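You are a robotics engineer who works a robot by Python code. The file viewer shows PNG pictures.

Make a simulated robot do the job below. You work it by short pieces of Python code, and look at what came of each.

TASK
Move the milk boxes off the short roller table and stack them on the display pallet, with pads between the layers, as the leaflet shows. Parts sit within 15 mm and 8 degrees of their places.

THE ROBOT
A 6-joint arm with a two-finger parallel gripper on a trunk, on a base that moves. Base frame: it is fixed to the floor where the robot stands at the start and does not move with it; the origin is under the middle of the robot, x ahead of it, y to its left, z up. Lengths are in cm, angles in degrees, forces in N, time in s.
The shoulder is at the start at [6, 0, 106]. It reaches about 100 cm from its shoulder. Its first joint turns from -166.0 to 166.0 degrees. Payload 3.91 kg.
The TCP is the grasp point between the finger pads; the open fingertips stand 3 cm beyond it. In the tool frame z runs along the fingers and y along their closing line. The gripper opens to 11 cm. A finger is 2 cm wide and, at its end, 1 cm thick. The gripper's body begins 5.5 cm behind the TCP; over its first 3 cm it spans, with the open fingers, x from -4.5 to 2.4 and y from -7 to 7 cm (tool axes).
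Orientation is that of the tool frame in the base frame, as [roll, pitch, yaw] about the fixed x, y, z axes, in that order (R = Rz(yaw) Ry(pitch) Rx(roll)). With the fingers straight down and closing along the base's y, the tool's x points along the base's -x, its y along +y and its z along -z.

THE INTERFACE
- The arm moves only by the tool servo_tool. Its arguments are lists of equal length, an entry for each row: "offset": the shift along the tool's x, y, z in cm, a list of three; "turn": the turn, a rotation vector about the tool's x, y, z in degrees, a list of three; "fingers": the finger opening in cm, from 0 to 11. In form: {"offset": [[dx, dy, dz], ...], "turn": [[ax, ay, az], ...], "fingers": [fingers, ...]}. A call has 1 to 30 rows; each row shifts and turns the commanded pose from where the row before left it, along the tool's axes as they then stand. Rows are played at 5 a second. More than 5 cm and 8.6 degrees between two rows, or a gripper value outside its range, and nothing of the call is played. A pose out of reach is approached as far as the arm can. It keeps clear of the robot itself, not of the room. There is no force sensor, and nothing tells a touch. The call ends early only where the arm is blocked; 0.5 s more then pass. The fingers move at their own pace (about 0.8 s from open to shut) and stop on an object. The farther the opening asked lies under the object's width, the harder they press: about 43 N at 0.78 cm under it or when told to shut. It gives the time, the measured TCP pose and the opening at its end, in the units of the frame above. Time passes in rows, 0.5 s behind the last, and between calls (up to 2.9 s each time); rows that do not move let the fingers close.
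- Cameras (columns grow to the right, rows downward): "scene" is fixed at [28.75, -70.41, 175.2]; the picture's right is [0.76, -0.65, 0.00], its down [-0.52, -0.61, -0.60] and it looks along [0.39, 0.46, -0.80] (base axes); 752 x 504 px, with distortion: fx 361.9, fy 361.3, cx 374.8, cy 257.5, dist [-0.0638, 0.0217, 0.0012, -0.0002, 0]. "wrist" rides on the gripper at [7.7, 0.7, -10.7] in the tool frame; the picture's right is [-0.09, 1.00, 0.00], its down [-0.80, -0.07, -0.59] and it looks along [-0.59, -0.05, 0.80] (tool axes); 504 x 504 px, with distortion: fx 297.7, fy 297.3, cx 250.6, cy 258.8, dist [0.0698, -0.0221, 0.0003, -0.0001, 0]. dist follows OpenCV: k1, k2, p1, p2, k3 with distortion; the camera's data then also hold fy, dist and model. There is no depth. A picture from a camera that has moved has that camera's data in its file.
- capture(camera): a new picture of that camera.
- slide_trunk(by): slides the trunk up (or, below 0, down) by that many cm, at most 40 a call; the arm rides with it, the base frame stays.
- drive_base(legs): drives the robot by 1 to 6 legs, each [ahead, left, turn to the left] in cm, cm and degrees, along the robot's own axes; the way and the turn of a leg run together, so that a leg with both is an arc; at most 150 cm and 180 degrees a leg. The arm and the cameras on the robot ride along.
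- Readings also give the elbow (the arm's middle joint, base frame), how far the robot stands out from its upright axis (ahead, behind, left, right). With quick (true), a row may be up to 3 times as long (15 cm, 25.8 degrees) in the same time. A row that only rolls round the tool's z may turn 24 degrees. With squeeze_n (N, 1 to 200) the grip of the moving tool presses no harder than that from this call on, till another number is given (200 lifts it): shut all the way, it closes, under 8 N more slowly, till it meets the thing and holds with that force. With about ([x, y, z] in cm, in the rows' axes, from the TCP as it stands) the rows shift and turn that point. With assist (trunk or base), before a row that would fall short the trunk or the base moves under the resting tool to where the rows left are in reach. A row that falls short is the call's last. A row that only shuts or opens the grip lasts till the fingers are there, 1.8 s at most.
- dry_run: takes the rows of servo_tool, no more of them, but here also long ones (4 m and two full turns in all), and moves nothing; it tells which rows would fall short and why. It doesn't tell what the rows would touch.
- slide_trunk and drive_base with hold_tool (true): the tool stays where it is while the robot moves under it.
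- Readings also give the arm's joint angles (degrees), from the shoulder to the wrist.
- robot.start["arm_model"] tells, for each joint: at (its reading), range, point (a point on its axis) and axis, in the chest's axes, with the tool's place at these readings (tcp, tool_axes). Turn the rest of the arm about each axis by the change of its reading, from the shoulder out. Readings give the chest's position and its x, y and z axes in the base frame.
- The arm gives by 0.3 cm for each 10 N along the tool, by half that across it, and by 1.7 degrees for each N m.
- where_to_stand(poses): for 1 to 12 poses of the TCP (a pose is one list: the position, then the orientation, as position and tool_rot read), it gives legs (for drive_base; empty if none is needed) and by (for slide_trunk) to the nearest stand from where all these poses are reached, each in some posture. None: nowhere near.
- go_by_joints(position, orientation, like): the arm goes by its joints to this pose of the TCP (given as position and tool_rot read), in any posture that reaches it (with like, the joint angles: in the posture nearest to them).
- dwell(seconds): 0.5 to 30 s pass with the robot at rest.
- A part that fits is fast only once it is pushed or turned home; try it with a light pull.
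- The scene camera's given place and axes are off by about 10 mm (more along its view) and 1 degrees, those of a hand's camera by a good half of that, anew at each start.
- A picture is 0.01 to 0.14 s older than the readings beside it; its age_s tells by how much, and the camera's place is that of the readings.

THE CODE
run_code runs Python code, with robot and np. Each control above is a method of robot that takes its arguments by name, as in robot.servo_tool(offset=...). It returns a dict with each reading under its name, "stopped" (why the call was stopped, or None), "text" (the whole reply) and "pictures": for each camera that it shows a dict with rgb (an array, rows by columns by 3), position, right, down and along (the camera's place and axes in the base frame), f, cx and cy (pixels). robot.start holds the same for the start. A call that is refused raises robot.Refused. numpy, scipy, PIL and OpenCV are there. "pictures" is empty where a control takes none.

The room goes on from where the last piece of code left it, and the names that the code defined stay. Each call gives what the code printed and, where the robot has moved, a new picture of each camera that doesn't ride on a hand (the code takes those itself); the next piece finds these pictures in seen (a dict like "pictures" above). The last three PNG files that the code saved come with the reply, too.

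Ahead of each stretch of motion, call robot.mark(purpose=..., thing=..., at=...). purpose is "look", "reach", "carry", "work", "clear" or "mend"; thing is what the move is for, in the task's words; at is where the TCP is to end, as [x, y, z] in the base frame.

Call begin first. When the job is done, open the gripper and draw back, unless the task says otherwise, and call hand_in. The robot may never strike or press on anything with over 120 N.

Request:
begin()

```text
The code runs in /workdir/runs/start0.
time_s: 0.0
position: [40.53, -16.9, 97.84]
tool_rot: [180.0, 0.0, -180.0]
width: 11.0
joint angles: [16.1, 26.9, 0.0, 106.3, 0.0, 46.8, -16.1]
elbow: [20.54, -4.3, 146.8]
trunk travel left (down, up): [-47.5, 6.5]
robot x, y, heading: [-0.07, 0.52, -0.1]
stands out: [47.9, 28.0, 28.0, 28.0]
chest position: [0.13, -0.1, 106.08]
chest axes: [[1.0, 0.0, -0.0007], [0.0, 1.0, 0.0004], [0.0007, -0.0004, 1.0]]
at 0 s; pictures: scene
```

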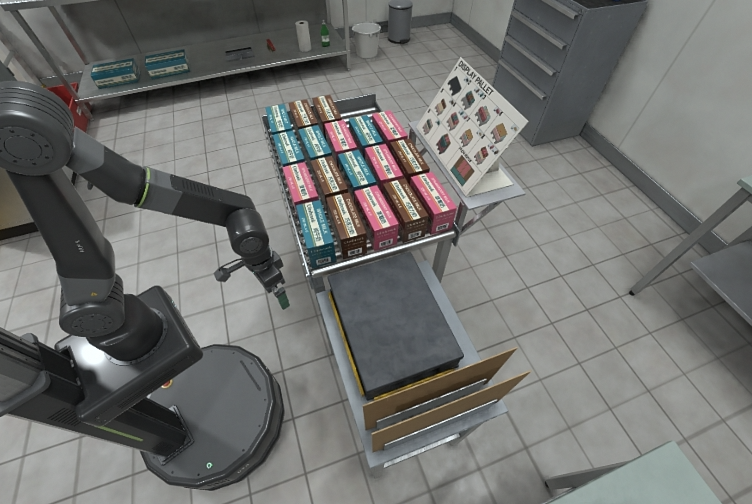

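```python
import json
from PIL import Image
s=robot.start
for k,v in s.items():
    if k!='pictures': print(k, v)
for k,v in s['pictures'].items():
    print(k,{a:(b if a!='rgb' else b.shape) for a,b in v.items()})
im=Image.fromarray(s['pictures']['scene']['rgb'])
im.crop((400,40,550,210)).resize((1200,1360),Image.LANCZOS).save('leaf.png')
im.crop((240,80,480,290)).resize((1440,1260),Image.LANCZOS).save('boxes.png')
w=robot.capture(camera='wrist')
print({a:b for a,b in w.items() if a!='pictures'})
print({a:(b if a!='rgb' else b.shape) for a,b in w['pictures']['wrist'].items()})
Image.fromarray(w['pictures']['wrist']['rgb']).save('w.png')
```

```text
stopped None
text time_s: 0.0
position: [40.53, -16.9, 97.84]
tool_rot: [180.0, 0.0, -180.0]
width: 11.0
joint angles: [16.1, 26.9, 0.0, 106.3, 0.0, 46.8, -16.1]
elbow: [20.54, -4.3, 146.8]
trunk travel left (down, up): [-47.5, 6.5]
robot x, y, heading: [-0.07, 0.52, -0.1]
stands out: [47.9, 28.0, 28.0, 28.0]
chest position: [0.13, -0.1, 106.08]
chest axes: [[1.0, 0.0, -0.0007], [0.0, 1.0, 0.0004], [0.0007, -0.0004, 1.0]]
time_s 0.0
position [40.53, -16.9, 97.84]
tool_rot [180.0, 0.0, -180.0]
width 11.0
joint angles [16.1, 26.9, 0.0, 106.3, 0.0, 46.8, -16.1]
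elbow [20.54, -4.3, 146.8]
trunk travel left (down, up) [-47.5, 6.5]
robot x, y, heading [-0.07, 0.52, -0.1]
stands out [47.9, 28.0, 28.0, 28.0]
chest position [0.13, -0.1, 106.08]
chest axes [[1.0, 0.0, -0.0007], [0.0, 1.0, 0.0004], [0.0007, -0.0004, 1.0]]
arm_model {'at': [16.13, 26.87, 0.0, 106.35, -0.01, 46.77, -16.12], 'range': [[-164.0, 164.0], [-84.0, 118.0], [0.0, 0.0], [2.0, 152.0], [-164.0, 164.0], [-115.0, 115.0], [-172.0, 172.0]], 'point': [[5.94, 0.04, -17.98], [5.93, 0.05, 0.02], [11.52, -1.57, 11.53], [20.29, -4.09, 40.64], [25.07, -5.48, 29.12], [40.41, -16.7, 12.37], [40.41, -16.7, 5.37]], 'axis': [[0.0007, -0.0004, -1.0], [0.2777, 0.9607, -0.0002], [0.0, 0.0, 0.0], [0.2777, 0.9607, -0.0002], [0.7005, -0.2027, -0.6843], [0.2777, 0.9607, -0.0003], [0.0008, -0.0005, -1.0]], 'slides': [False, False, False, False, False, False, False], 'tcp': [40.42, -16.71, -8.13], 'tool_axes': [[-1.0, 0.0001, -0.0008], [0.0001, 1.0, -0.0005], [0.0008, -0.0005, -1.0]]}
scene {'position': array([ 28.75, -70.41, 175.2 ]), 'right': array([ 0.7633, -0.6461,  0.    ]), 'down': array([-0.5178, -0.6117, -0.5981]), 'along': array([ 0.3864,  0.4565, -0.8014]), 'f': 361.9, 'cx': 374.8, 'cy': 257.5, 'fy': 361.3, 'dist': array([-0.0638,  0.0217,  0.0012, -0.0002,  0.    ]), 'model': 'radial', 'age_s': 0.052, 'rgb': (504, 752, 3)}
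wrist {'position': array([ 32.95, -16.03, 108.26]), 'right': array([ 8.830e-02,  9.961e-01, -2.000e-04]), 'down': array([ 0.8019, -0.0709,  0.5933]), 'along': array([ 0.591 , -0.0525, -0.805 ]), 'f': 297.7, 'cx': 250.6, 'cy': 258.8, 'fy': 297.3, 'dist': array([ 0.0698, -0.0221,  0.0003, -0.0001,  0.    ]), 'model': 'radial', 'age_s': 0.019, 'rgb': (504, 504, 3)}
{'stopped': None, 'text': 'taken', 'taken': ''}
{'position': array([ 32.95, -16.03, 108.26]), 'right': array([ 8.830e-02,  9.961e-01, -2.000e-04]), 'down': array([ 0.8019, -0.0709,  0.5933]), 'along': array([ 0.591 , -0.0525, -0.805 ]), 'f': 297.7, 'cx': 250.6, 'cy': 258.8, 'fy': 297.3, 'dist': array([ 0.0698, -0.0221,  0.0003, -0.0001,  0.    ]), 'model': 'radial', 'age_s': 0.019, 'rgb': (504, 504, 3)}
at 0 s; pictures: leaf.png, boxes.png, w.png
```

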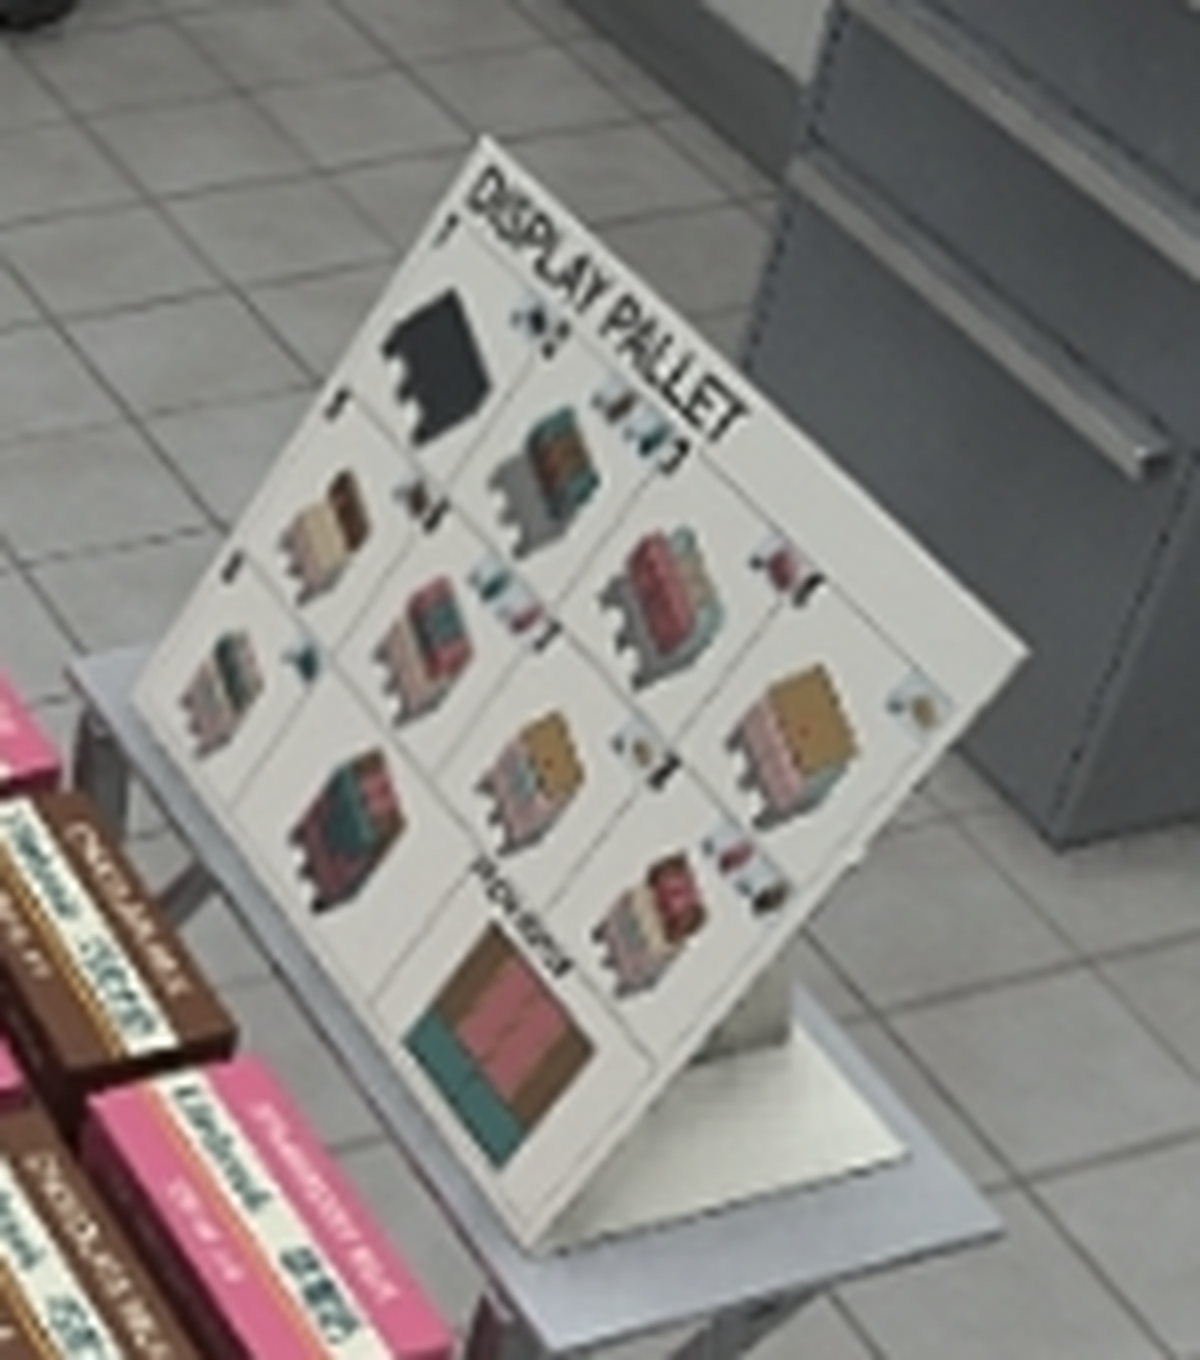

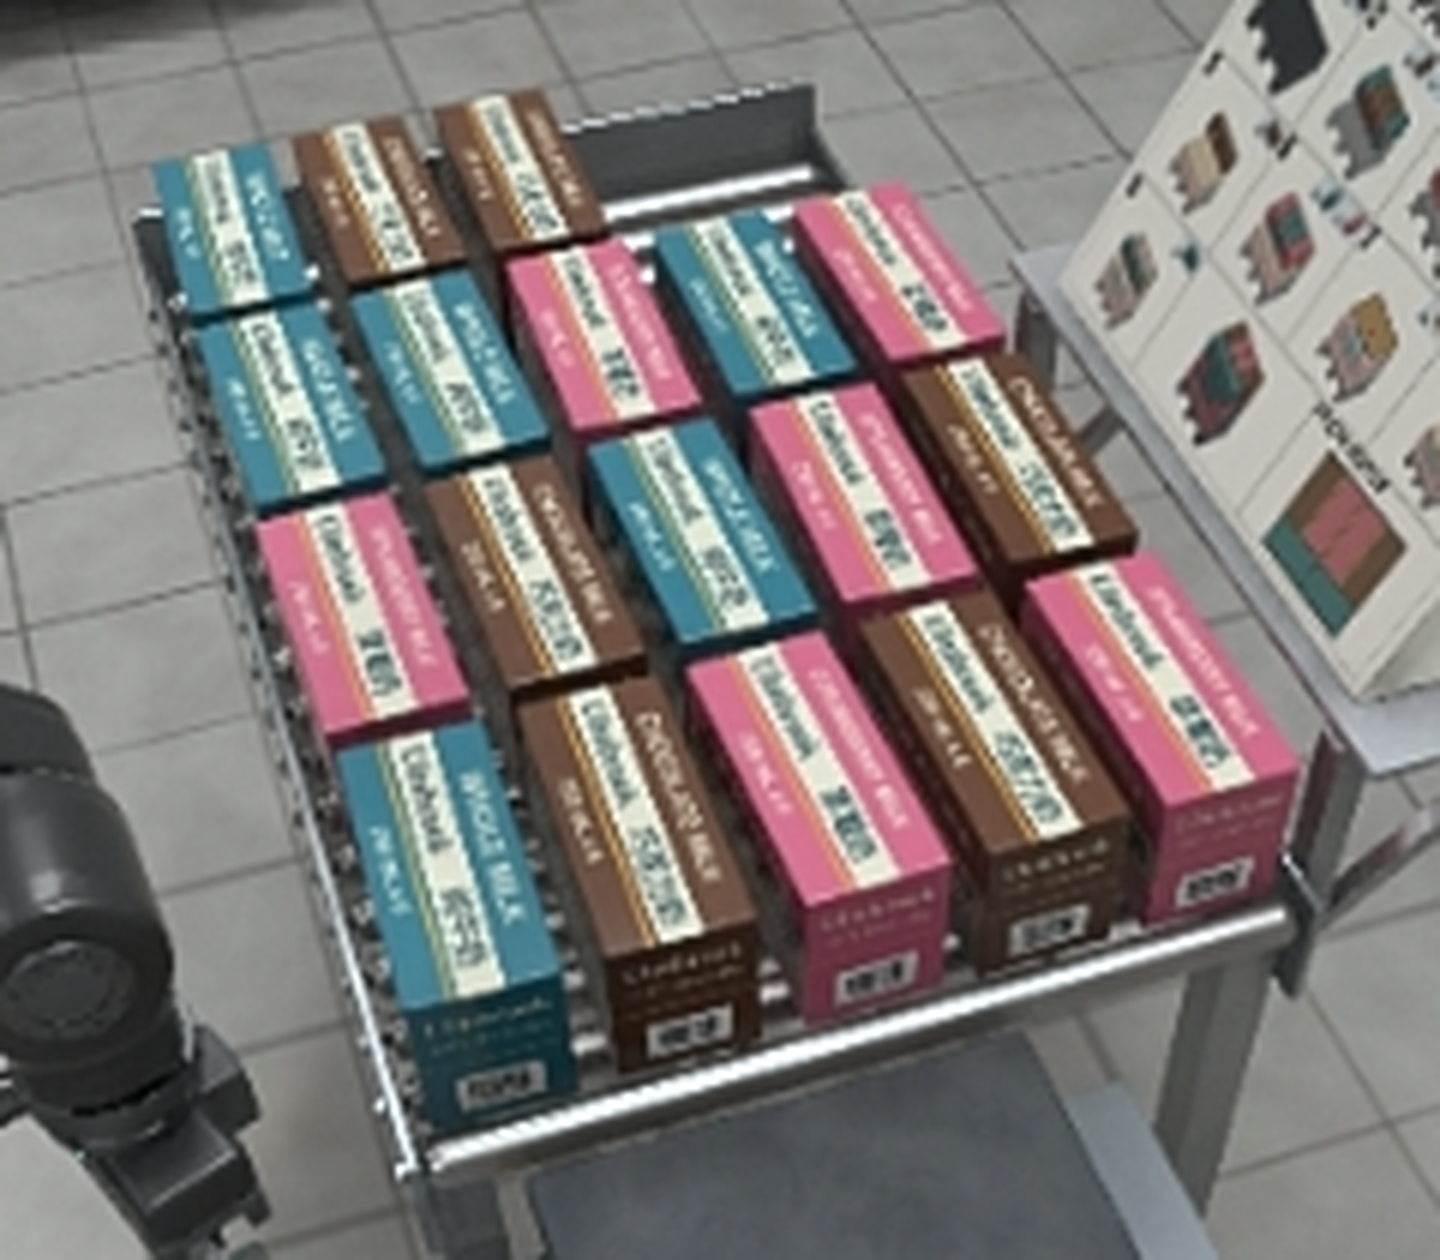

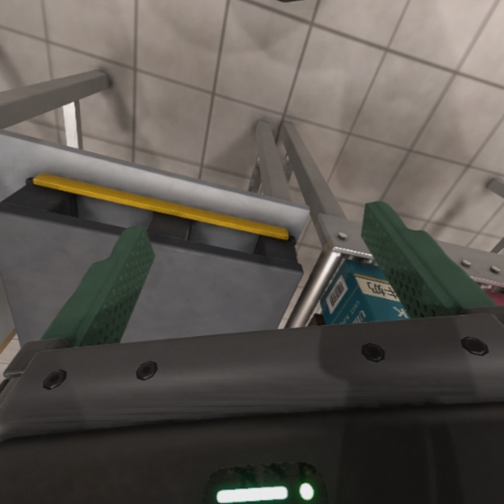

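```python
import cv2
from scipy.spatial.transform import Rotation as Rot
def K(c): return np.array([[c['f'],0,c['cx']],[0,c['fy'],c['cy']],[0,0,1.]])
def Rc(c): return np.array([c['right'],c['down'],c['along']]).T
def ray(c,uv):
    p=cv2.undistortPointsIter(np.array(uv,float).reshape(-1,1,2),K(c),np.array(c['dist']),None,None,(3,50,1e-9)).reshape(-1,2)
    d=np.c_[p,np.ones(len(p))]@Rc(c).T
    return d/np.linalg.norm(d,axis=1)[:,None]
def onz(c,uv,z):
    d=ray(c,uv);t=(z-c['position'][2])/d[:,2]
    return c['position']+d*t[:,None]
def proj(c,P):
    P=(np.array(P,float).reshape(-1,3)-c['position'])@Rc(c)
    return cv2.projectPoints(P,np.zeros(3),np.zeros(3),K(c),np.array(c['dist']))[0].reshape(-1,2)
def tri(obs):
    A=np.zeros((3,3));b=np.zeros(3)
    for c,uv in obs:
        d=ray(c,uv)[0];M=np.eye(3)-np.outer(d,d);A+=M;b+=M@c['position']
    P=np.linalg.solve(A,b)
    return P,[np.round(proj(c,P)[0]-uv,1) for c,uv in obs]
def avg(cam,n=8):
    ps=[robot.capture(camera=cam)['pictures'][cam] for i in range(n)]
    c=dict(ps[-1]);c['rgb']=np.mean([p['rgb'].astype(float) for p in ps],0).round().astype(np.uint8)
    return c
def crop(c,box,sc,name,grid=10):
    im=Image.fromarray(c['rgb']).crop(box)
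    im=np.array(im.resize((im.width*sc,im.height*sc),Image.BICUBIC))
    if grid:
        for x in range((box[0]+grid-1)//grid*grid,box[2],grid):
            X=int((x-box[0]+.5)*sc);cv2.line(im,(X,0),(X,10),(255,255,0),1)
            if x%(2*grid)==0: cv2.putText(im,str(x),(X-12,22),0,.4,(255,255,0),1)
            for y in range((box[1]+grid-1)//grid*grid,box[3],grid):
                Y=int((y-box[1]+.5)*sc);cv2.circle(im,(X,Y),1,(255,255,0),-1)
        for y in range((box[1]+grid-1)//grid*grid,box[3],grid):
            Y=int((y-box[1]+.5)*sc);cv2.line(im,(0,Y),(10,Y),(255,255,0),1)
            if y%(2*grid)==0: cv2.putText(im,str(y),(12,Y+4),0,.4,(255,255,0),1)
    Image.fromarray(im).save(name)
S0=avg('scene',16);W0=avg('wrist',8)
src=np.float32([[460.2,56.3],[528.3,121],[466,196.5],[415.8,127]])
H=cv2.getPerspectiveTransform(src,np.float32([[0,0],[1200,0],[1200,900],[0,900]]))
Image.fromarray(cv2.warpPerspective(S0['rgb'],H,(1200,900),flags=cv2.INTER_LANCZOS4)).save('leaf.png')
crop(S0,(300,230,550,490),5,'pal.png')
crop(W0,(0,100,504,400),3,'w.png',20)
print(robot.capture(camera='scene')['text'])
```

```text
taken
at 0 s; pictures: leaf.png, pal.png, w.png
```

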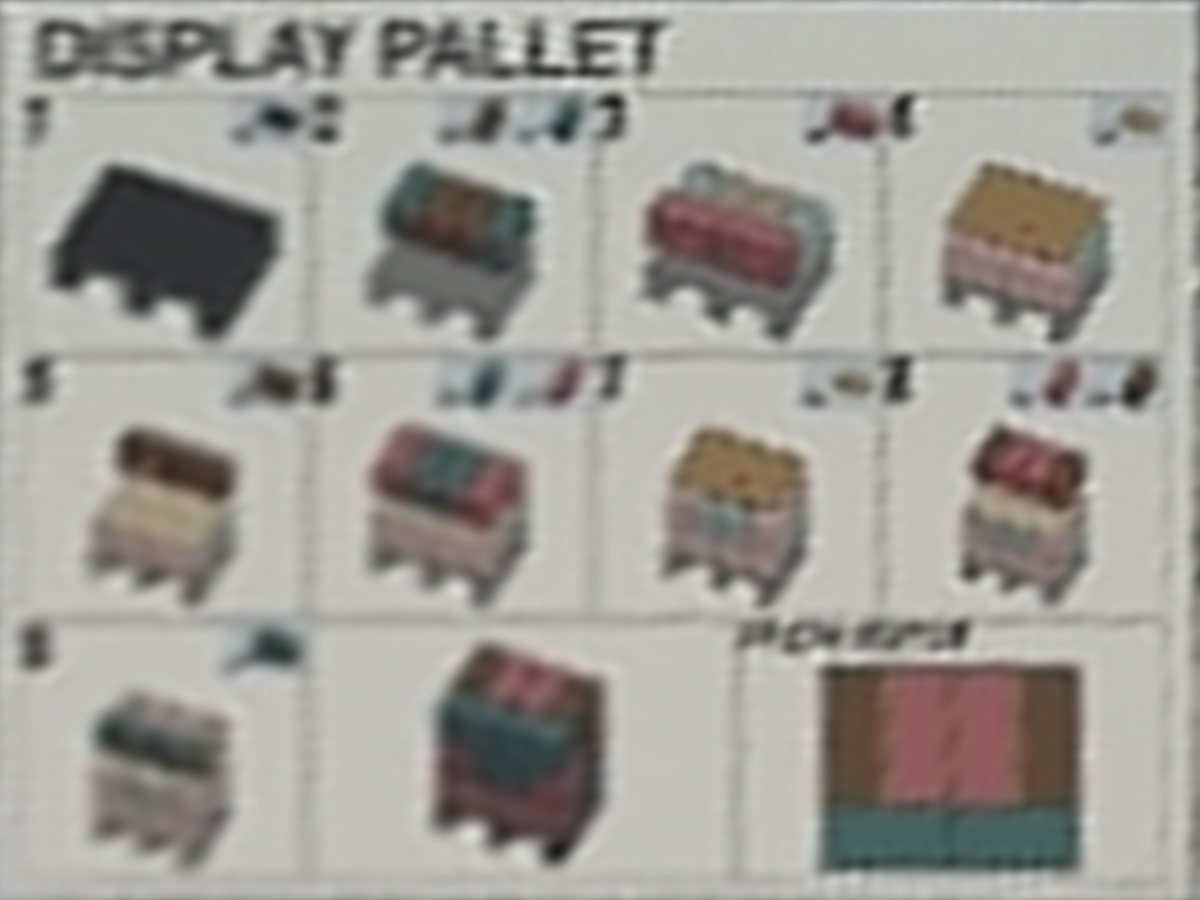

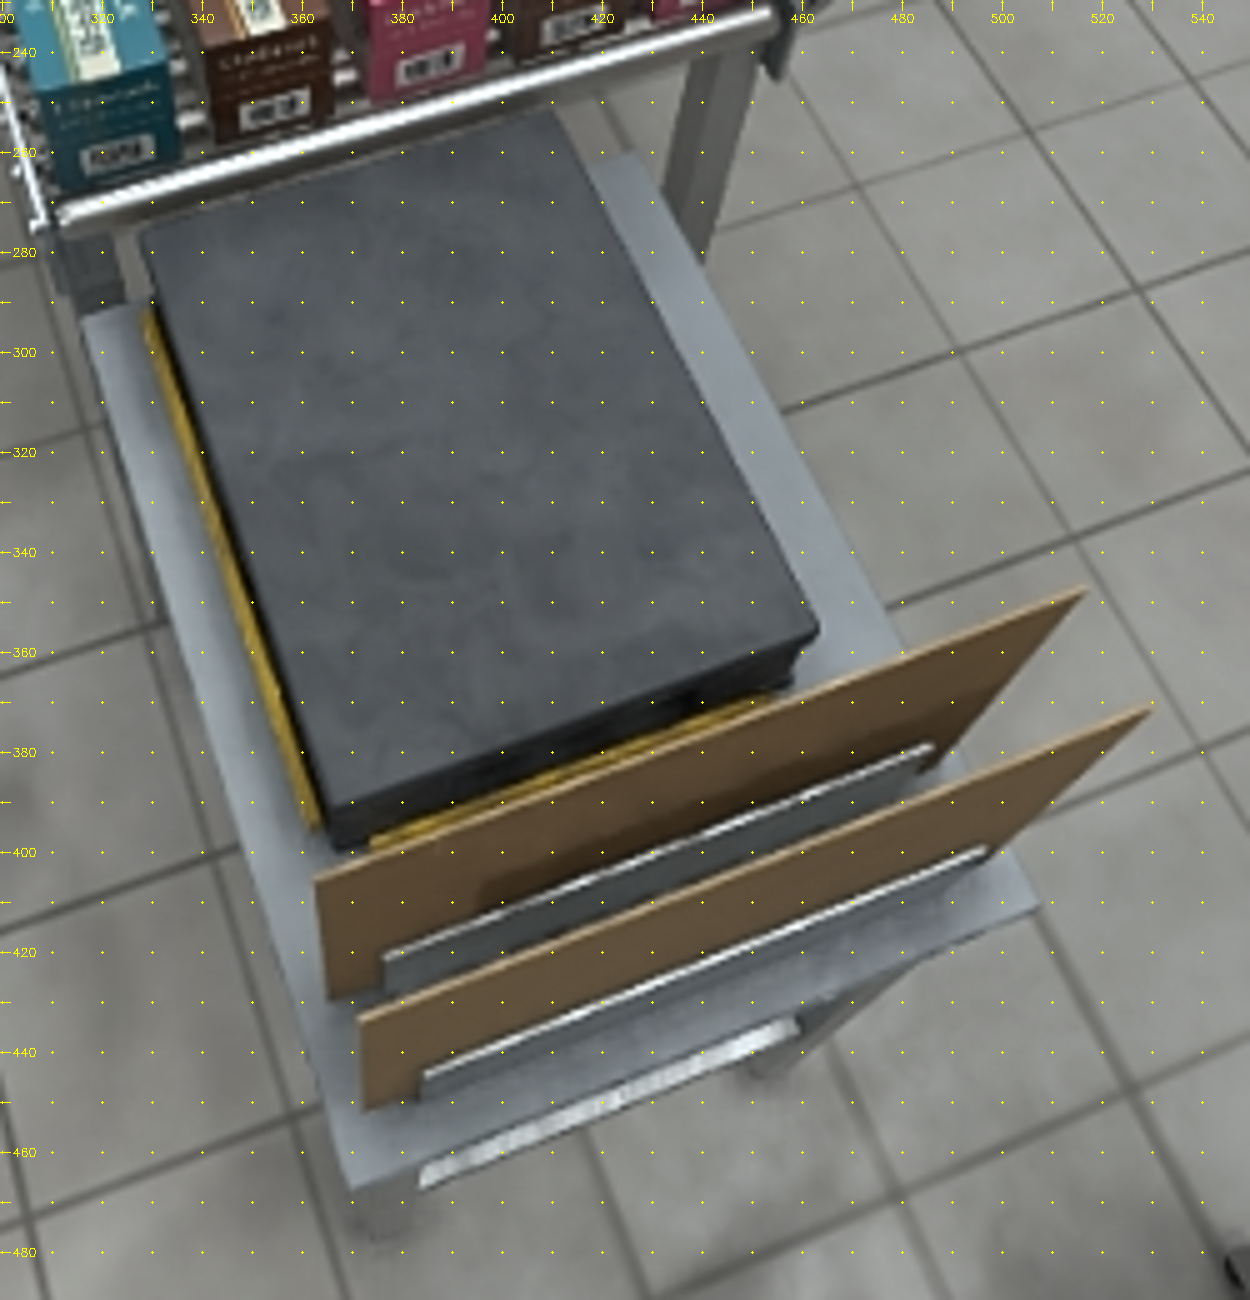

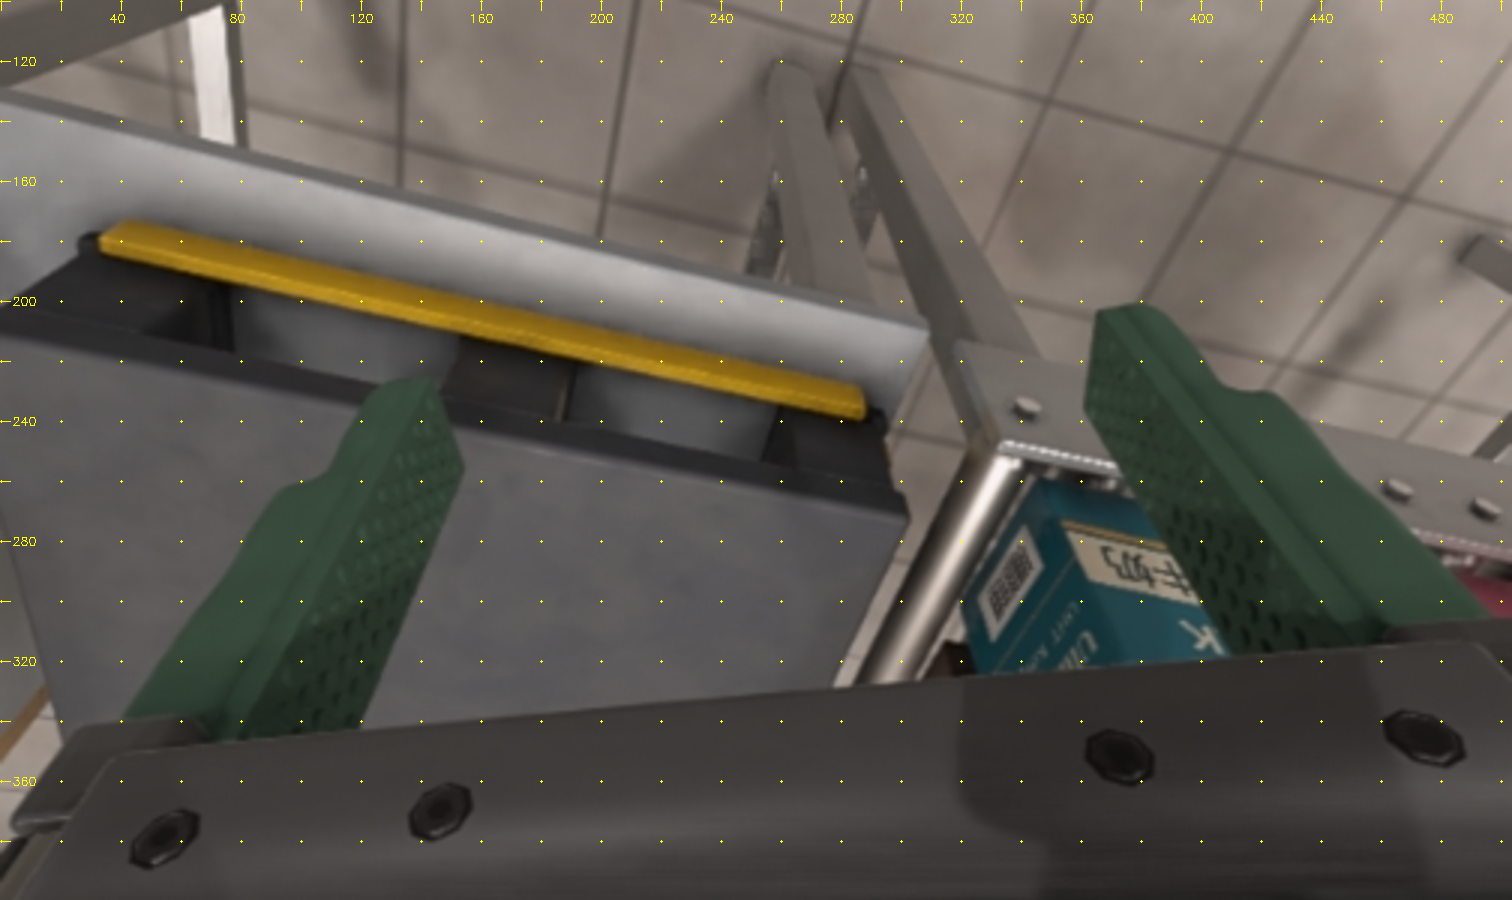

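```python
np.set_printoptions(precision=2,suppress=True,linewidth=160)
print(tri([(S0,(327.5,276.3)),(W0,(302.5,272))]))
print(tri([(S0,(316,293)),(W0,(309,211))]))
print(tri([(S0,(306,275.5)),(W0,(333,248))]))
print(tri([(S0,(363,395.5)),(W0,(33,181))]))
print(tri([(S0,(329,292)),(W0,(288,236))]))
for z in (70,72,74,76):
    P=onz(S0,[(327.5,276.3),(410,251.5),(463.5,355.5),(366,391.5)],z);print(z,P,np.linalg.norm(P-np.roll(P,1,0),axis=1))
crop(S0,(255,85,470,280),7,'boxes.png')
```

```text
(array([ 58.91, -11.03,  77.35]), [array([-0.1,  1.5]), array([2.5, 2.6])])
(array([54.31, -9.05, 69.2 ]), [array([-0.4,  1.6]), array([2.1, 3.1])])
(array([53.02, -8.2 , 80.46]), [array([-0. ,  1.2]), array([2.4, 2.3])])
(array([ 45.61, -45.64,  70.03]), [array([ 0.8, -1. ]), array([-1.5, -2.6])])
(array([ 57.63, -12.24,  70.33]), [array([-0.3,  1.6]), array([2.2, 3. ])])
70 [[ 61.55  -6.07  70.  ]
 [ 91.13 -16.74  70.  ]
 [ 76.02 -56.26  70.  ]
 [ 46.64 -45.38  70.  ]] [42.05 31.45 42.31 31.33]
72 [[ 60.93  -7.29  72.  ]
 [ 89.94 -17.76  72.  ]
 [ 75.12 -56.53  72.  ]
 [ 46.3  -45.86  72.  ]] [41.25 30.85 41.51 30.73]
74 [[ 60.3   -8.52  74.  ]
 [ 88.76 -18.78  74.  ]
 [ 74.22 -56.8   74.  ]
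 [ 45.96 -46.33  74.  ]] [40.45 30.25 40.7  30.13]
76 [[ 59.68  -9.74  76.  ]
 [ 87.57 -19.8   76.  ]
 [ 73.32 -57.06  76.  ]
 [ 45.62 -46.81  76.  ]] [39.65 29.65 39.9  29.54]
at 0 s; pictures: boxes.png
```

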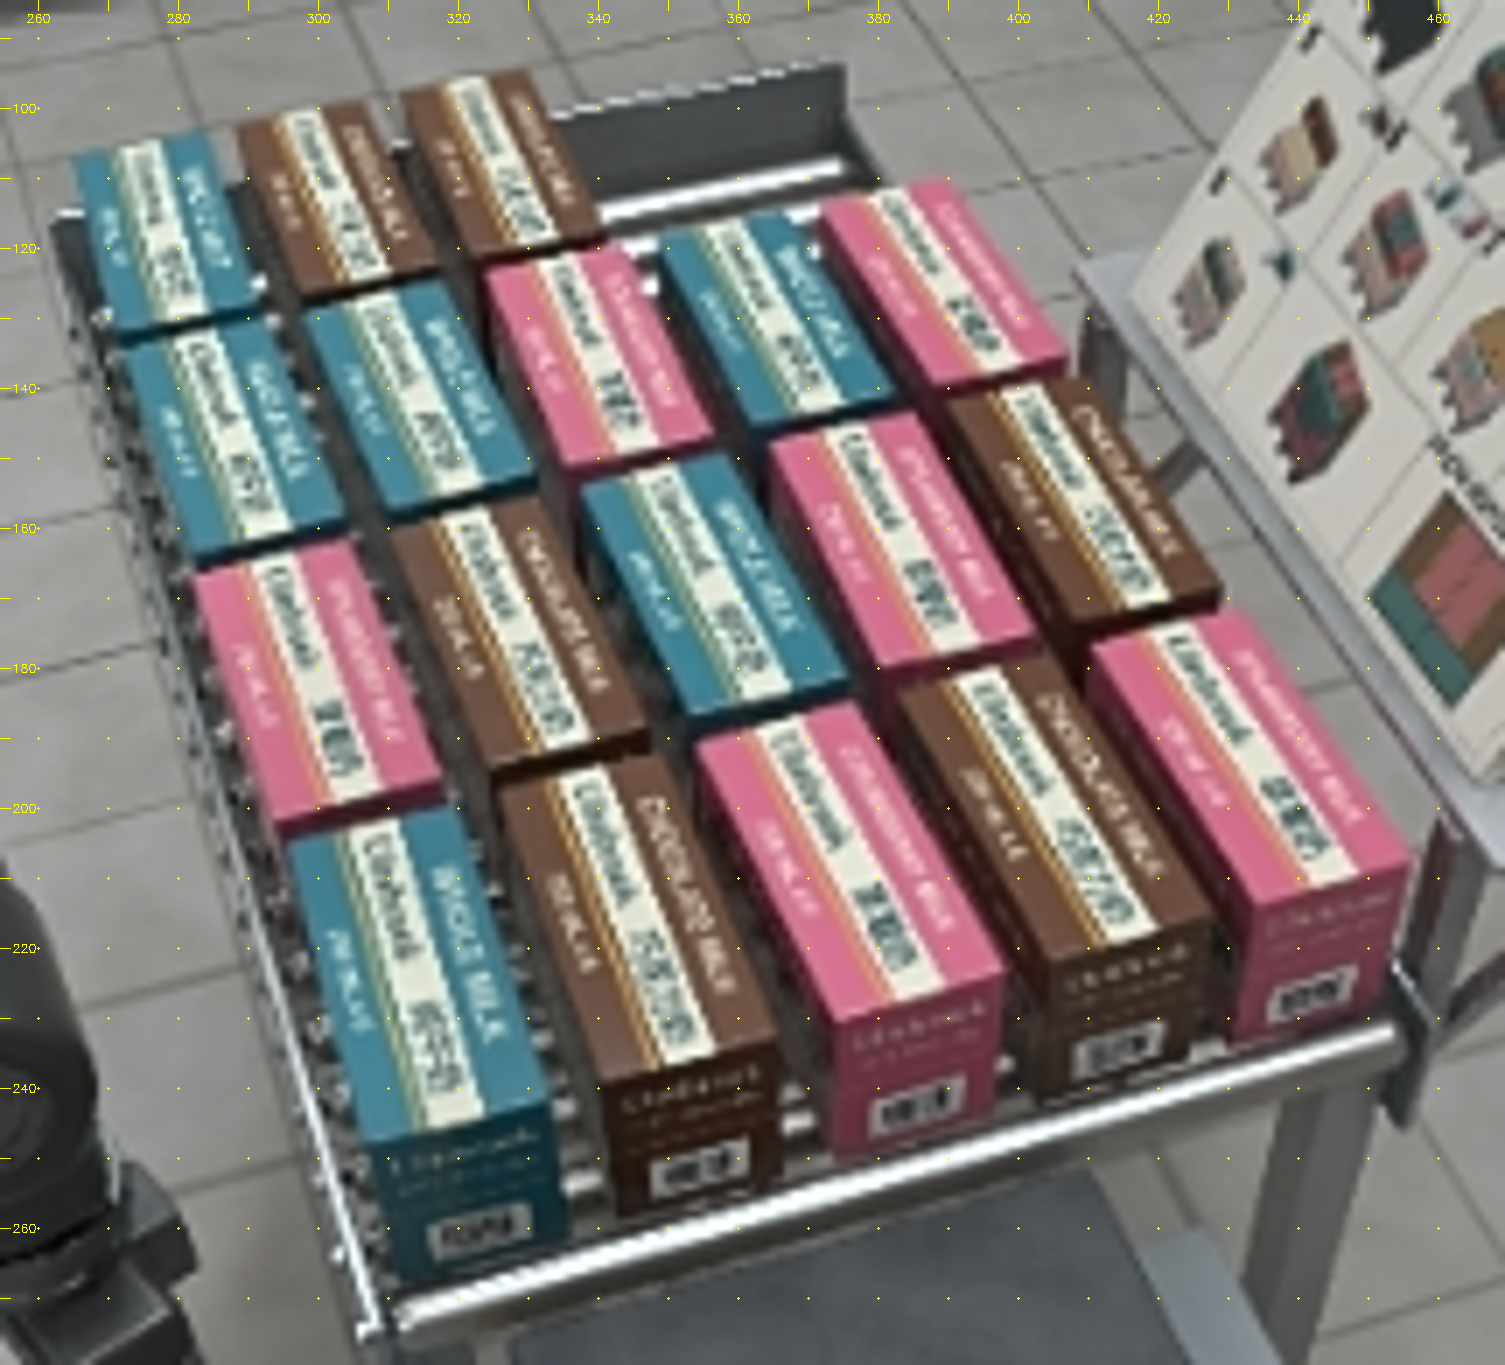

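```python
def vert(c,uvtop,uvbot,zb):
    B=onz(c,[uvbot],zb)[0];d=ray(c,uvtop)[0]
    t=np.dot(B[:2]-c['position'][:2],d[:2])/np.dot(d[:2],d[:2]);T=c['position']+t*d
    return B,T
for zb in (78,80):
    print(vert(S0,(373.5,230.5),(373.5,250),zb),vert(S0,(433.5,213.7),(430.5,233.5),zb),vert(S0,(340,239),(342.5,258.7),zb))
for z in (88,90,92):
    P=onz(S0,[(353.7,190.5),(376,184.5),(398,223),(373.5,230.5)],z);print(z,P,np.linalg.norm(P-np.roll(P,1,0),axis=1))
    P=onz(S0,[(264.8,107),(284,103),(291,128.5),(271.5,132.5)],z);print(z,P,np.linalg.norm(P-np.roll(P,1,0),axis=1))
print('pads')
for zb in (68,70):
    print(vert(S0,(362.5,405.5),(365,430),zb),vert(S0,(371,433),(372,451.5),zb))
for z in (80,85,90,95):
    P=onz(S0,[(362.5,405.5),(517,347.3),(371,433),(530,370.7)],z);print(z,P,np.linalg.norm(P[0]-P[1]))
print('leaflet')
for z in (78,85):
    print(onz(S0,[(466,196.5),(415.8,127),(469,209),(525,193.5),(408,123)],z))
print(onz(S0,[(316,293),(370,467),(508,411),(427,260)],68.5))
```

```text
(array([ 77.34, -12.32,  78.  ]), array([ 77.36, -12.34,  88.11])) (array([ 97.49, -19.67,  78.  ]), array([ 97.36, -19.48,  88.04])) (array([67.05, -8.44, 78.  ]), array([67.01, -8.42, 88.34]))
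(array([ 76.34, -13.52,  80.  ]), array([ 76.36, -13.53,  89.9 ])) (array([ 96.08, -20.71,  80.  ]), array([ 95.94, -20.53,  89.84])) (array([66.26, -9.72, 80.  ]), array([66.22, -9.7 , 90.13]))
88 [[ 84.1    6.42  88.  ]
 [ 92.07   3.74  88.  ]
 [ 85.57 -14.93  88.  ]
 [ 77.43 -12.26  88.  ]] [19.84  8.41 19.77  8.56]
88 [[87.65 75.33 88.  ]
 [95.92 72.48 88.  ]
 [87.58 53.14 88.  ]
 [79.94 56.04 88.  ]] [20.78  8.74 21.07  8.17]
90 [[ 82.83   4.66  90.  ]
 [ 90.62   2.04  90.  ]
 [ 84.26 -16.2   90.  ]
 [ 76.31 -13.6   90.  ]] [19.38  8.22 19.31  8.37]
90 [[86.3  71.99 90.  ]
 [94.38 69.2  90.  ]
 [86.23 50.3  90.  ]
 [78.77 53.14 90.  ]] [20.3   8.54 20.58  7.98]
92 [[ 81.56   2.89  92.  ]
 [ 89.17   0.34  92.  ]
 [ 82.96 -17.47  92.  ]
 [ 75.19 -14.93  92.  ]] [18.93  8.02 18.86  8.17]
92 [[84.95 68.65 92.  ]
 [92.84 65.93 92.  ]
 [84.88 47.47 92.  ]
 [77.6  50.24 92.  ]] [19.82  8.34 20.1   7.79]
pads
(array([ 40.08, -52.85,  68.  ]), array([ 40.11, -52.87,  93.76])) (array([ 38.08, -58.23,  68.  ]), array([ 38.04, -58.2 ,  92.88]))
(array([ 39.87, -53.18,  70.  ]), array([ 39.9 , -53.2 ,  95.28])) (array([ 37.91, -58.46,  70.  ]), array([ 37.87, -58.43,  94.42]))
80 [[ 42.03 -49.91  80.  ]
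 [ 84.76 -65.86  80.  ]
 [ 39.49 -56.29  80.  ]
 [ 81.98 -72.31  80.  ]] 45.6126113884589
85 [[ 41.33 -50.98  85.  ]
 [ 81.82 -66.09  85.  ]
 [ 38.93 -57.03  85.  ]
 [ 79.18 -72.21  85.  ]] 43.21699104242641
90 [[ 40.63 -52.06  90.  ]
 [ 78.88 -66.33  90.  ]
 [ 38.37 -57.77  90.  ]
 [ 76.39 -72.11  90.  ]] 40.8213706963939
95 [[ 39.94 -53.14  95.  ]
 [ 75.94 -66.57  95.  ]
 [ 37.8  -58.52  95.  ]
 [ 73.59 -72.01  95.  ]] 38.4257503503614
leaflet
[[121.55 -15.31  78.  ]
 [139.22  30.57  78.  ]
 [117.27 -20.5   78.  ]
 [140.88 -29.13  78.  ]
 [138.7   35.28  78.  ]]
[[114.86 -19.28  85.  ]
 [131.26  23.3   85.  ]
 [110.89 -24.1   85.  ]
 [132.8  -32.1   85.  ]
 [130.78  27.67  85.  ]]
[[ 54.94  -8.21  68.5 ]
 [ 35.27 -60.78  68.5 ]
 [ 73.92 -75.44  68.5 ]
 [ 94.06 -22.86  68.5 ]]
at 0 s; pictures: none, as the robot has not moved
```

```python
TH=np.radians(-20.0)
def uv(P,th=None):
    th=TH if th is None else th
    P=np.array(P,float);return P@Rot.from_euler('z',th).as_matrix()
def xy(P,th=None):
    th=TH if th is None else th
    P=np.array(P,float);return P@Rot.from_euler('z',th).as_matrix().T
print('legs',uv(onz(W0,[(257,121),(268,119),(281,121),(292,123),(105,72),(106,85),(490,180)],0)))
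print('rail',uv(onz(S0,[(306,275.5),(262,118)],80.5)))
print('table',uv(onz(S0,[(316,293),(370,467),(508,411),(427,260)],69.2)))
crop(S0,(0,230,330,504),4,'rob.png')
# leaflet pose
best=None
for w,h in [(42,29.7),(48,34),(45,34),(48,30),(50,35),(44,30)]:
    ok,rv,tv=cv2.solvePnP(np.float32([[0,0,0],[w,0,0],[w,h,0],[0,h,0]]),src,K(S0),np.array(S0['dist']),flags=cv2.SOLVEPNP_IPPE)
    Pc=np.float32([[0,0,0],[w,0,0],[w,h,0],[0,h,0]])@cv2.Rodrigues(rv)[0].T+tv.ravel()
    Pw=Pc@Rc(S0).T+S0['position'];print(w,h,uv(Pw).ravel(),np.abs(proj(S0,Pw)-src).max())
AM=robot.start['arm_model']
def fk(q,chest=np.array([0.13,-0.1,106.08]),Rch=np.eye(3),full=False):
    R=np.eye(3);t=np.zeros(3);pts=[];axs=[]
    for i in range(7):
        a=np.array(AM['axis'][i]);p=np.array(AM['point'][i])
        pts.append(chest+Rch@(R@p+t));axs.append(Rch@R@a)
        if i==2: continue
        Ri=Rot.from_rotvec(a/np.linalg.norm(a)*np.radians(q[i]-AM['at'][i])).as_matrix()
        t=t+R@(p-Ri@p);R=R@Ri
    P=chest+Rch@(R@np.array(AM['tcp'])+t);Rt=Rch@R@np.array(AM['tool_axes']).T
    return (P,Rt,np.array(pts),np.array(axs)) if full else (P,Rt)
LIM=np.array(AM['range'])
def ik(P,Rt,q0,chest,Rch=np.eye(3),n=60):
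    q=np.array(q0,float);idx=[0,1,3,4,5,6]
    for it in range(n):
        p,r,pts,axs=fk(q,chest,Rch,True)
        e=np.r_[P-p,20*Rot.from_matrix(Rt@r.T).as_rotvec()]
        if np.linalg.norm(e)<0.01: break
        J=np.array([np.r_[np.cross(axs[i],p-pts[i]),20*axs[i]] for i in idx]).T
        dq=np.degrees(J.T@np.linalg.solve(J@J.T+0.5*np.eye(6),e))
        dq*=min(1,15/np.abs(dq).max());q[idx]+=dq;q=np.clip(q,LIM[:,0],LIM[:,1])
    return q,np.linalg.norm(e)
def Rdown(yaw,tilt=0):
    # yaw: direction (deg, base) of -x_tool; tilt: fingers lean toward that direction
    return Rot.from_euler('z',yaw,degrees=True).as_matrix()@Rot.from_euler('y',-tilt,degrees=True).as_matrix()@np.diag([-1,1,-1.])
for yaw in (0,90,-90):
  for r in (76,80,82,84,86,88):
    print(yaw,r,*ik(np.array([6+r,0,88.]),Rdown(yaw),AM['at'],np.array([0.13,-0.1,106.08])))
```

```text
legs [[ 57.77   4.08   0.  ]
 [ 56.26   7.45   0.  ]
 [ 55.73  11.82   0.  ]
 [ 55.38  15.57   0.  ]
 [ 57.08 -43.79   0.  ]
 [ 60.5  -43.64   0.  ]
 [ 56.16  92.3    0.  ]]
rail [[ 52.73  10.84  80.5 ]
 [ 54.24 105.09  80.5 ]]
table [[ 54.42  10.64  69.2 ]
 [ 53.91 -45.13  69.2 ]
 [ 94.98 -45.67  69.2 ]
 [ 95.91  10.25  69.2 ]]
42 29.7 [125.41  57.51 117.34 124.88  15.52 116.81 110.3   16.03  90.94 110.82  58.02  91.47] 0.16716432056631447
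48 34 [136.12  73.92 109.   135.57  25.93 108.34 118.89  26.52  78.72 119.44  74.52  79.38] 0.14901476672406488
45 34 [134.18  70.87 110.79 135.6   25.97 108.05 119.57  27.3   78.09 118.15  72.19  80.84] 0.5467447700401067
48 30 [129.02  63.24 114.02 124.96  15.52 117.24 109.43  15.11  91.57 113.49  62.83  88.36] 1.5216956262792394
50 35 [138.96  78.29 106.74 138.01  28.3  106.46 120.74  28.8   76.03 121.68  78.79  76.3 ] 0.2767905526289951
44 30 [127.04  60.07 115.92 125.5   16.1  116.46 110.5   16.31  90.48 112.05  60.28  89.94] 0.5618651309163738
0 76 [-4.95 78.36  0.   21.72  0.02 79.95  4.95] 0.004225586435339799
0 80 [-4.71 90.76  0.    2.    0.02 94.99  4.71] 6.369980258055181
0 82 [ -4.59  95.97   0.     2.     0.01 103.61   4.6 ] 16.85575838866413
0 84 [ -4.49 100.42   0.     2.     0.   113.67   4.49] 26.328693110660897
0 86 [ -4.38 103.6    0.     2.    -0.   115.     4.38] 31.81355536578371
0 88 [ -4.29 106.2    0.     2.    -0.01 115.     4.28] 36.37696111520464
90 76 [ -4.95  78.34   0.    21.75   0.02  79.94 -85.05] 0.0069683426268342605
90 80 [ -4.71  90.75   0.     2.     0.02  94.98 -85.29] 6.345594201022917
90 82 [ -4.59  95.96   0.     2.     0.01 103.59 -85.4 ] 16.83638520795797
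90 84 [ -4.49 100.41   0.     2.     0.   113.64 -85.51] 26.307061602664316
90 86 [ -4.38 103.6    0.     2.    -0.   115.   -85.62] 31.8042511243042
90 88 [ -4.28 106.19   0.     2.    -0.01 115.   -85.72] 36.368519231838
-90 76 [-4.95 78.37  0.   21.68  0.02 79.98 94.95] 0.00022968914973646345
-90 80 [-4.7  90.77  0.    2.    0.02 95.   94.71] 6.384727397281823
-90 82 [ -4.59  95.97   0.     2.     0.01 103.62  94.59] 16.867456993924108
-90 84 [ -4.48 100.42   0.     2.     0.   113.69  94.48] 26.341621975935283
-90 86 [ -4.38 103.61   0.     2.    -0.   115.    94.38] 31.819208022302625
-90 88 [ -4.28 106.2    0.     2.    -0.01 115.    94.27] 36.38210581073143
at 0 s; pictures: rob.png
```

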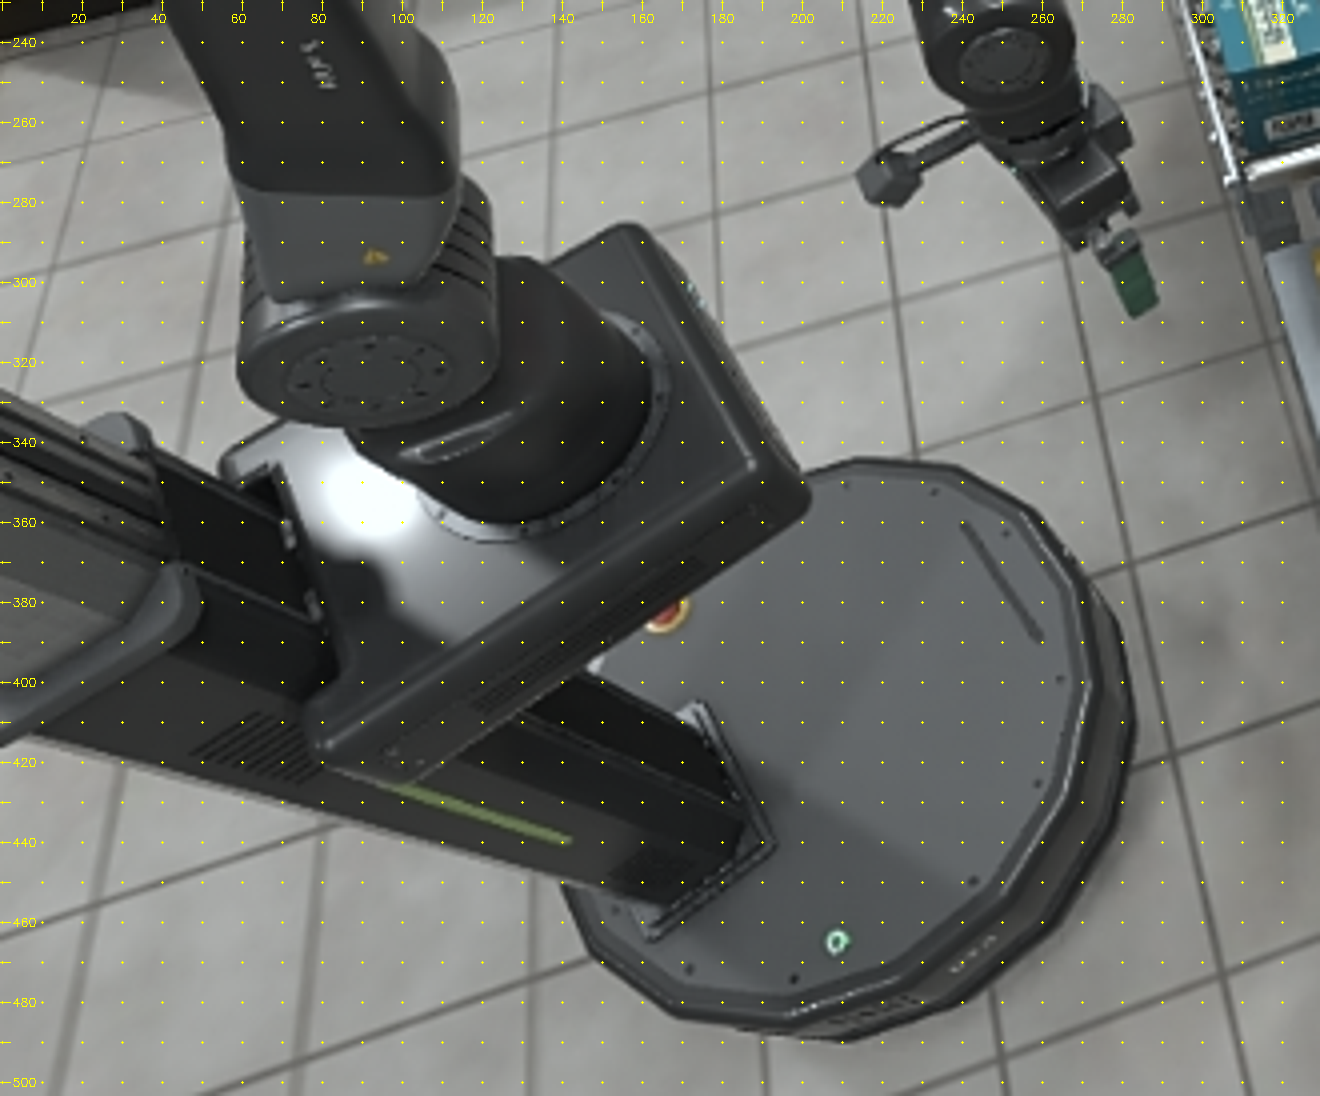

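```python
from scipy.spatial.transform import Slerp
def Rm(rot): return Rot.from_euler('xyz',rot,degrees=True).as_matrix()
ST={'P':np.array(robot.start['position']),'R':Rm(robot.start['tool_rot']),'f':11.0,'last':robot.start}
def plan(wps,start=None,acc=45.,wmax=41.):
    """wps: dicts P,R,f,r(blend radius),v(speed limit on the leg to it)"""
    st=start or ST
    W=[dict(P=np.array(st['P'],float),R=st['R'],f=st['f'],r=0,v=24)]
    for w in wps:
        d=dict(R=W[-1]['R'],f=W[-1]['f'],r=0,v=24,P=W[-1]['P']);d.update(w);d['P']=np.array(d['P'],float);W.append(d)
    n=len(W);Pp=np.array([w['P'] for w in W]);L=np.maximum(np.linalg.norm(np.diff(Pp,axis=0),axis=1),1e-6)
    s=np.linspace(0,n-1,(n-1)*200+1)
    P=np.array([np.interp(s,np.arange(n),Pp[:,k]) for k in range(3)]).T
    for i in range(1,n-1):
        r=W[i]['r']
        if r<=0: continue
        a=min(r/L[i-1],0.5 if W[i-1]['r']>0 else 1);b=min(r/L[i],0.5 if W[i+1]['r']>0 else 1)
        m=(s>=i-a)&(s<=i+b);t=np.where(s[m]<i,(s[m]-(i-a))/a*.5,.5+(s[m]-i)/b*.5)[:,None]
        A=Pp[i]+(Pp[i-1]-Pp[i])*a;B=Pp[i]+(Pp[i+1]-Pp[i])*b
        P[m]=(1-t)**2*A+2*t*(1-t)*Pp[i]+t*t*B
    sl=Slerp(np.arange(n),Rot.from_matrix([w['R'] for w in W]));RR=sl(s)
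    F=np.interp(s,np.arange(n),[w['f'] for w in W])
    dp=np.linalg.norm(np.diff(P,axis=0),axis=1);da=np.degrees((RR[:-1].inv()*RR[1:]).magnitude())
    ds=np.maximum(np.maximum(dp,da*24/wmax),1e-6)
    vl=np.array([W[min(int(x)+1,n-1)]['v'] for x in s],float);vl[0]=vl[-1]=1.5
    for i in range(1,len(s)): vl[i]=min(vl[i],np.sqrt(vl[i-1]**2+2*acc*ds[i-1]))
    for i in range(len(s)-2,-1,-1): vl[i]=min(vl[i],np.sqrt(vl[i+1]**2+2*acc*ds[i]))
    T=np.r_[0,np.cumsum(2*ds/(vl[1:]+vl[:-1]))];N=max(1,int(np.ceil(T[-1]/0.2)))
    sk=np.interp(np.linspace(0,T[-1],N+1)[1:],T,s)
    return [(np.array([np.interp(x,s,P[:,k]) for k in range(3)]),sl(x).as_matrix(),float(np.interp(x,s,F))) for x in sk]
def rows(path,start=None):
    st=start or ST;P,R=st['P'],st['R'];o=[];t=[];f=[]
    for p,r,g in path:
        o.append(np.round(R.T@(p-P),4).tolist());t.append(np.round(np.degrees(Rot.from_matrix(R.T@r).as_rotvec()),4).tolist());f.append(round(min(11,max(0,g)),2));P,R=p,r
    return dict(offset=o,turn=t,fingers=f)
LOG=[]
def report(r):
    ST['last']=r
    e=np.array(r['position'])-ST['P'];ea=np.degrees(Rot.from_matrix(Rm(r['tool_rot'])@ST['R'].T).as_rotvec())
    print('t',r['time_s'],'uv',uv(r['position']),'err',uv(e),'rot err',uv(ea),'w',r['width'],'q',r['joint angles'],'stopped',r['stopped'])
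    LOG.append((r['time_s'],ST['P'].copy(),ST['R'].copy(),r['position'],r['tool_rot'],r['width']))
def play(path,**kw):
    i=0
    while i<len(path):
        seg=path[i:i+30];i+=30
        r=robot.servo_tool(**rows(seg),**kw)
        ST['P'],ST['R'],ST['f']=seg[-1]
        report(r)
        if r['stopped']:
            print(r['text']);sync(r);raise RuntimeError('stopped')
    return r
def sync(r):
    ST['P']=np.array(r['position']);ST['R']=Rm(r['tool_rot']);ST['last']=r
def chest(r=None):
    r=r or ST['last'];return np.array(r['chest position']),np.array(r['chest axes']).T
def check(path,q=None,ch=None,verbose=False):
    q=ST['last']['joint angles'] if q is None else q;c,Rch=ch or chest();Q=[];E=[]
    for p,r,g in path:
        q,e=ik(p,r,q,c,Rch);Q.append(q);E.append(e)
    Q=np.array(Q)
    print('rows',len(path),'max ik err %.2f'%max(E),'min',Q.min(0).round(),'max',Q.max(0).round(),'max step',np.abs(np.diff(Q,axis=0)).max(0).round() if len(Q)>1 else '')
    if verbose: print(Q.round())
    return Q
w0=robot.start['pictures']['wrist'];R0=Rm(robot.start['tool_rot'])
CT=R0.T@(w0['position']-np.array(robot.start['position']));CR=R0.T@Rc(w0);print(CT,CR)
def wcam(P,R):
    c=dict(w0);c['position']=P+R@CT;M=R@CR;c['right'],c['down'],c['along']=M.T;return c
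LF=xy([[133.5,71,110.5],[133,24.3,110],[117,24.8,81],[117.5,71.5,81.5]])
CHB=(np.array([29.0,10.7,106.08]),np.eye(3))
for cu,cv_,cz,yw,tl in [(96,42,112,-6,42),(94,44,110,-9,44),(98,40,108,-6,45),(96,44,106,-10,52)]:
    R=Rdown(yw,tl);P=xy([cu,cv_,cz])-R@CT
    print(uv(P),proj(wcam(P,R),LF).round().ravel(),*ik(P,R,AM['at'],*CHB))
```

```text
[  7.58   0.87 -10.42] [[-0.09 -0.8  -0.59]
 [ 1.   -0.07 -0.05]
 [ 0.   -0.59  0.81]]
[108.44  44.21 109.33] [409. 301.  24. 317. -50. -83. 477.   9.] [-1.32 56.92  0.   41.27 -7.56 40.32 11.25] 0.00040922184968340873
[106.62  45.57 107.77] [407. 305.  38. 325. -50. -42. 474.  11.] [ -3.51  55.33   0.    49.29 -15.96  33.12  22.55] 0.005700797207673787
[110.56  42.24 105.99] [ 435.  313.   34.  340.  -64. -104.  531.   -2.] [ 0.75 59.98  0.   41.8  -6.71 33.56  9.33] 0.0003307561809219433
[108.83  45.38 105.56] [ 421.  290.   38.  319. -116. -101.  534.  -54.] [ -2.63  58.26   0.    53.38 -30.76  19.67  37.13] 0.0002198318401764689
at 0 s; pictures: none, as the robot has not moved
```

```python
from scipy.optimize import least_squares, minimize
def f(x):
    R=Rot.from_rotvec(x[3:]).as_matrix()@Rdown(-10,35);P=x[:3]
    return (proj(wcam(P,R),LF)-np.array([[440,290],[55,310],[30,25],[470,15]])).ravel()
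o=least_squares(f,np.r_[xy([106,46,110]),0,0,0]);RL=Rot.from_rotvec(o.x[3:]).as_matrix()@Rdown(-10,35);PL=o.x[:3]
print(uv(PL),uv(RL.T),proj(wcam(PL,RL),LF).round().ravel(),*ik(PL,RL,AM['at'],*CHB))
DRV=np.array([28.9,10.7,0])
p=plan([dict(P=ST['P']+[8,4,10],R=Rdown(-2,10),r=8),dict(P=PL-DRV,R=RL)])
check(p)
print(robot.dry_run(**rows(p))['text'])
```

```text
[108.14  47.35 114.3 ] [[-0.86 -0.06 -0.51]
 [-0.06  1.   -0.01]
 [ 0.51  0.02 -0.86]] [442. 303.  63. 312.  32.  17. 459.  10.] [ -4.91  64.26   0.    15.78 -11.76  71.6   22.06] 0.0004133012266005537
rows 14 max ik err 0.01 min [ -5.  22.   0.  16. -12.  47. -16.] max [ 16.  64.   0. 106.   1.  72.  22.] max step [ 3.  6.  0. 12.  2.  4.  5.]
every row is in reach
at 0 s; pictures: scene
```

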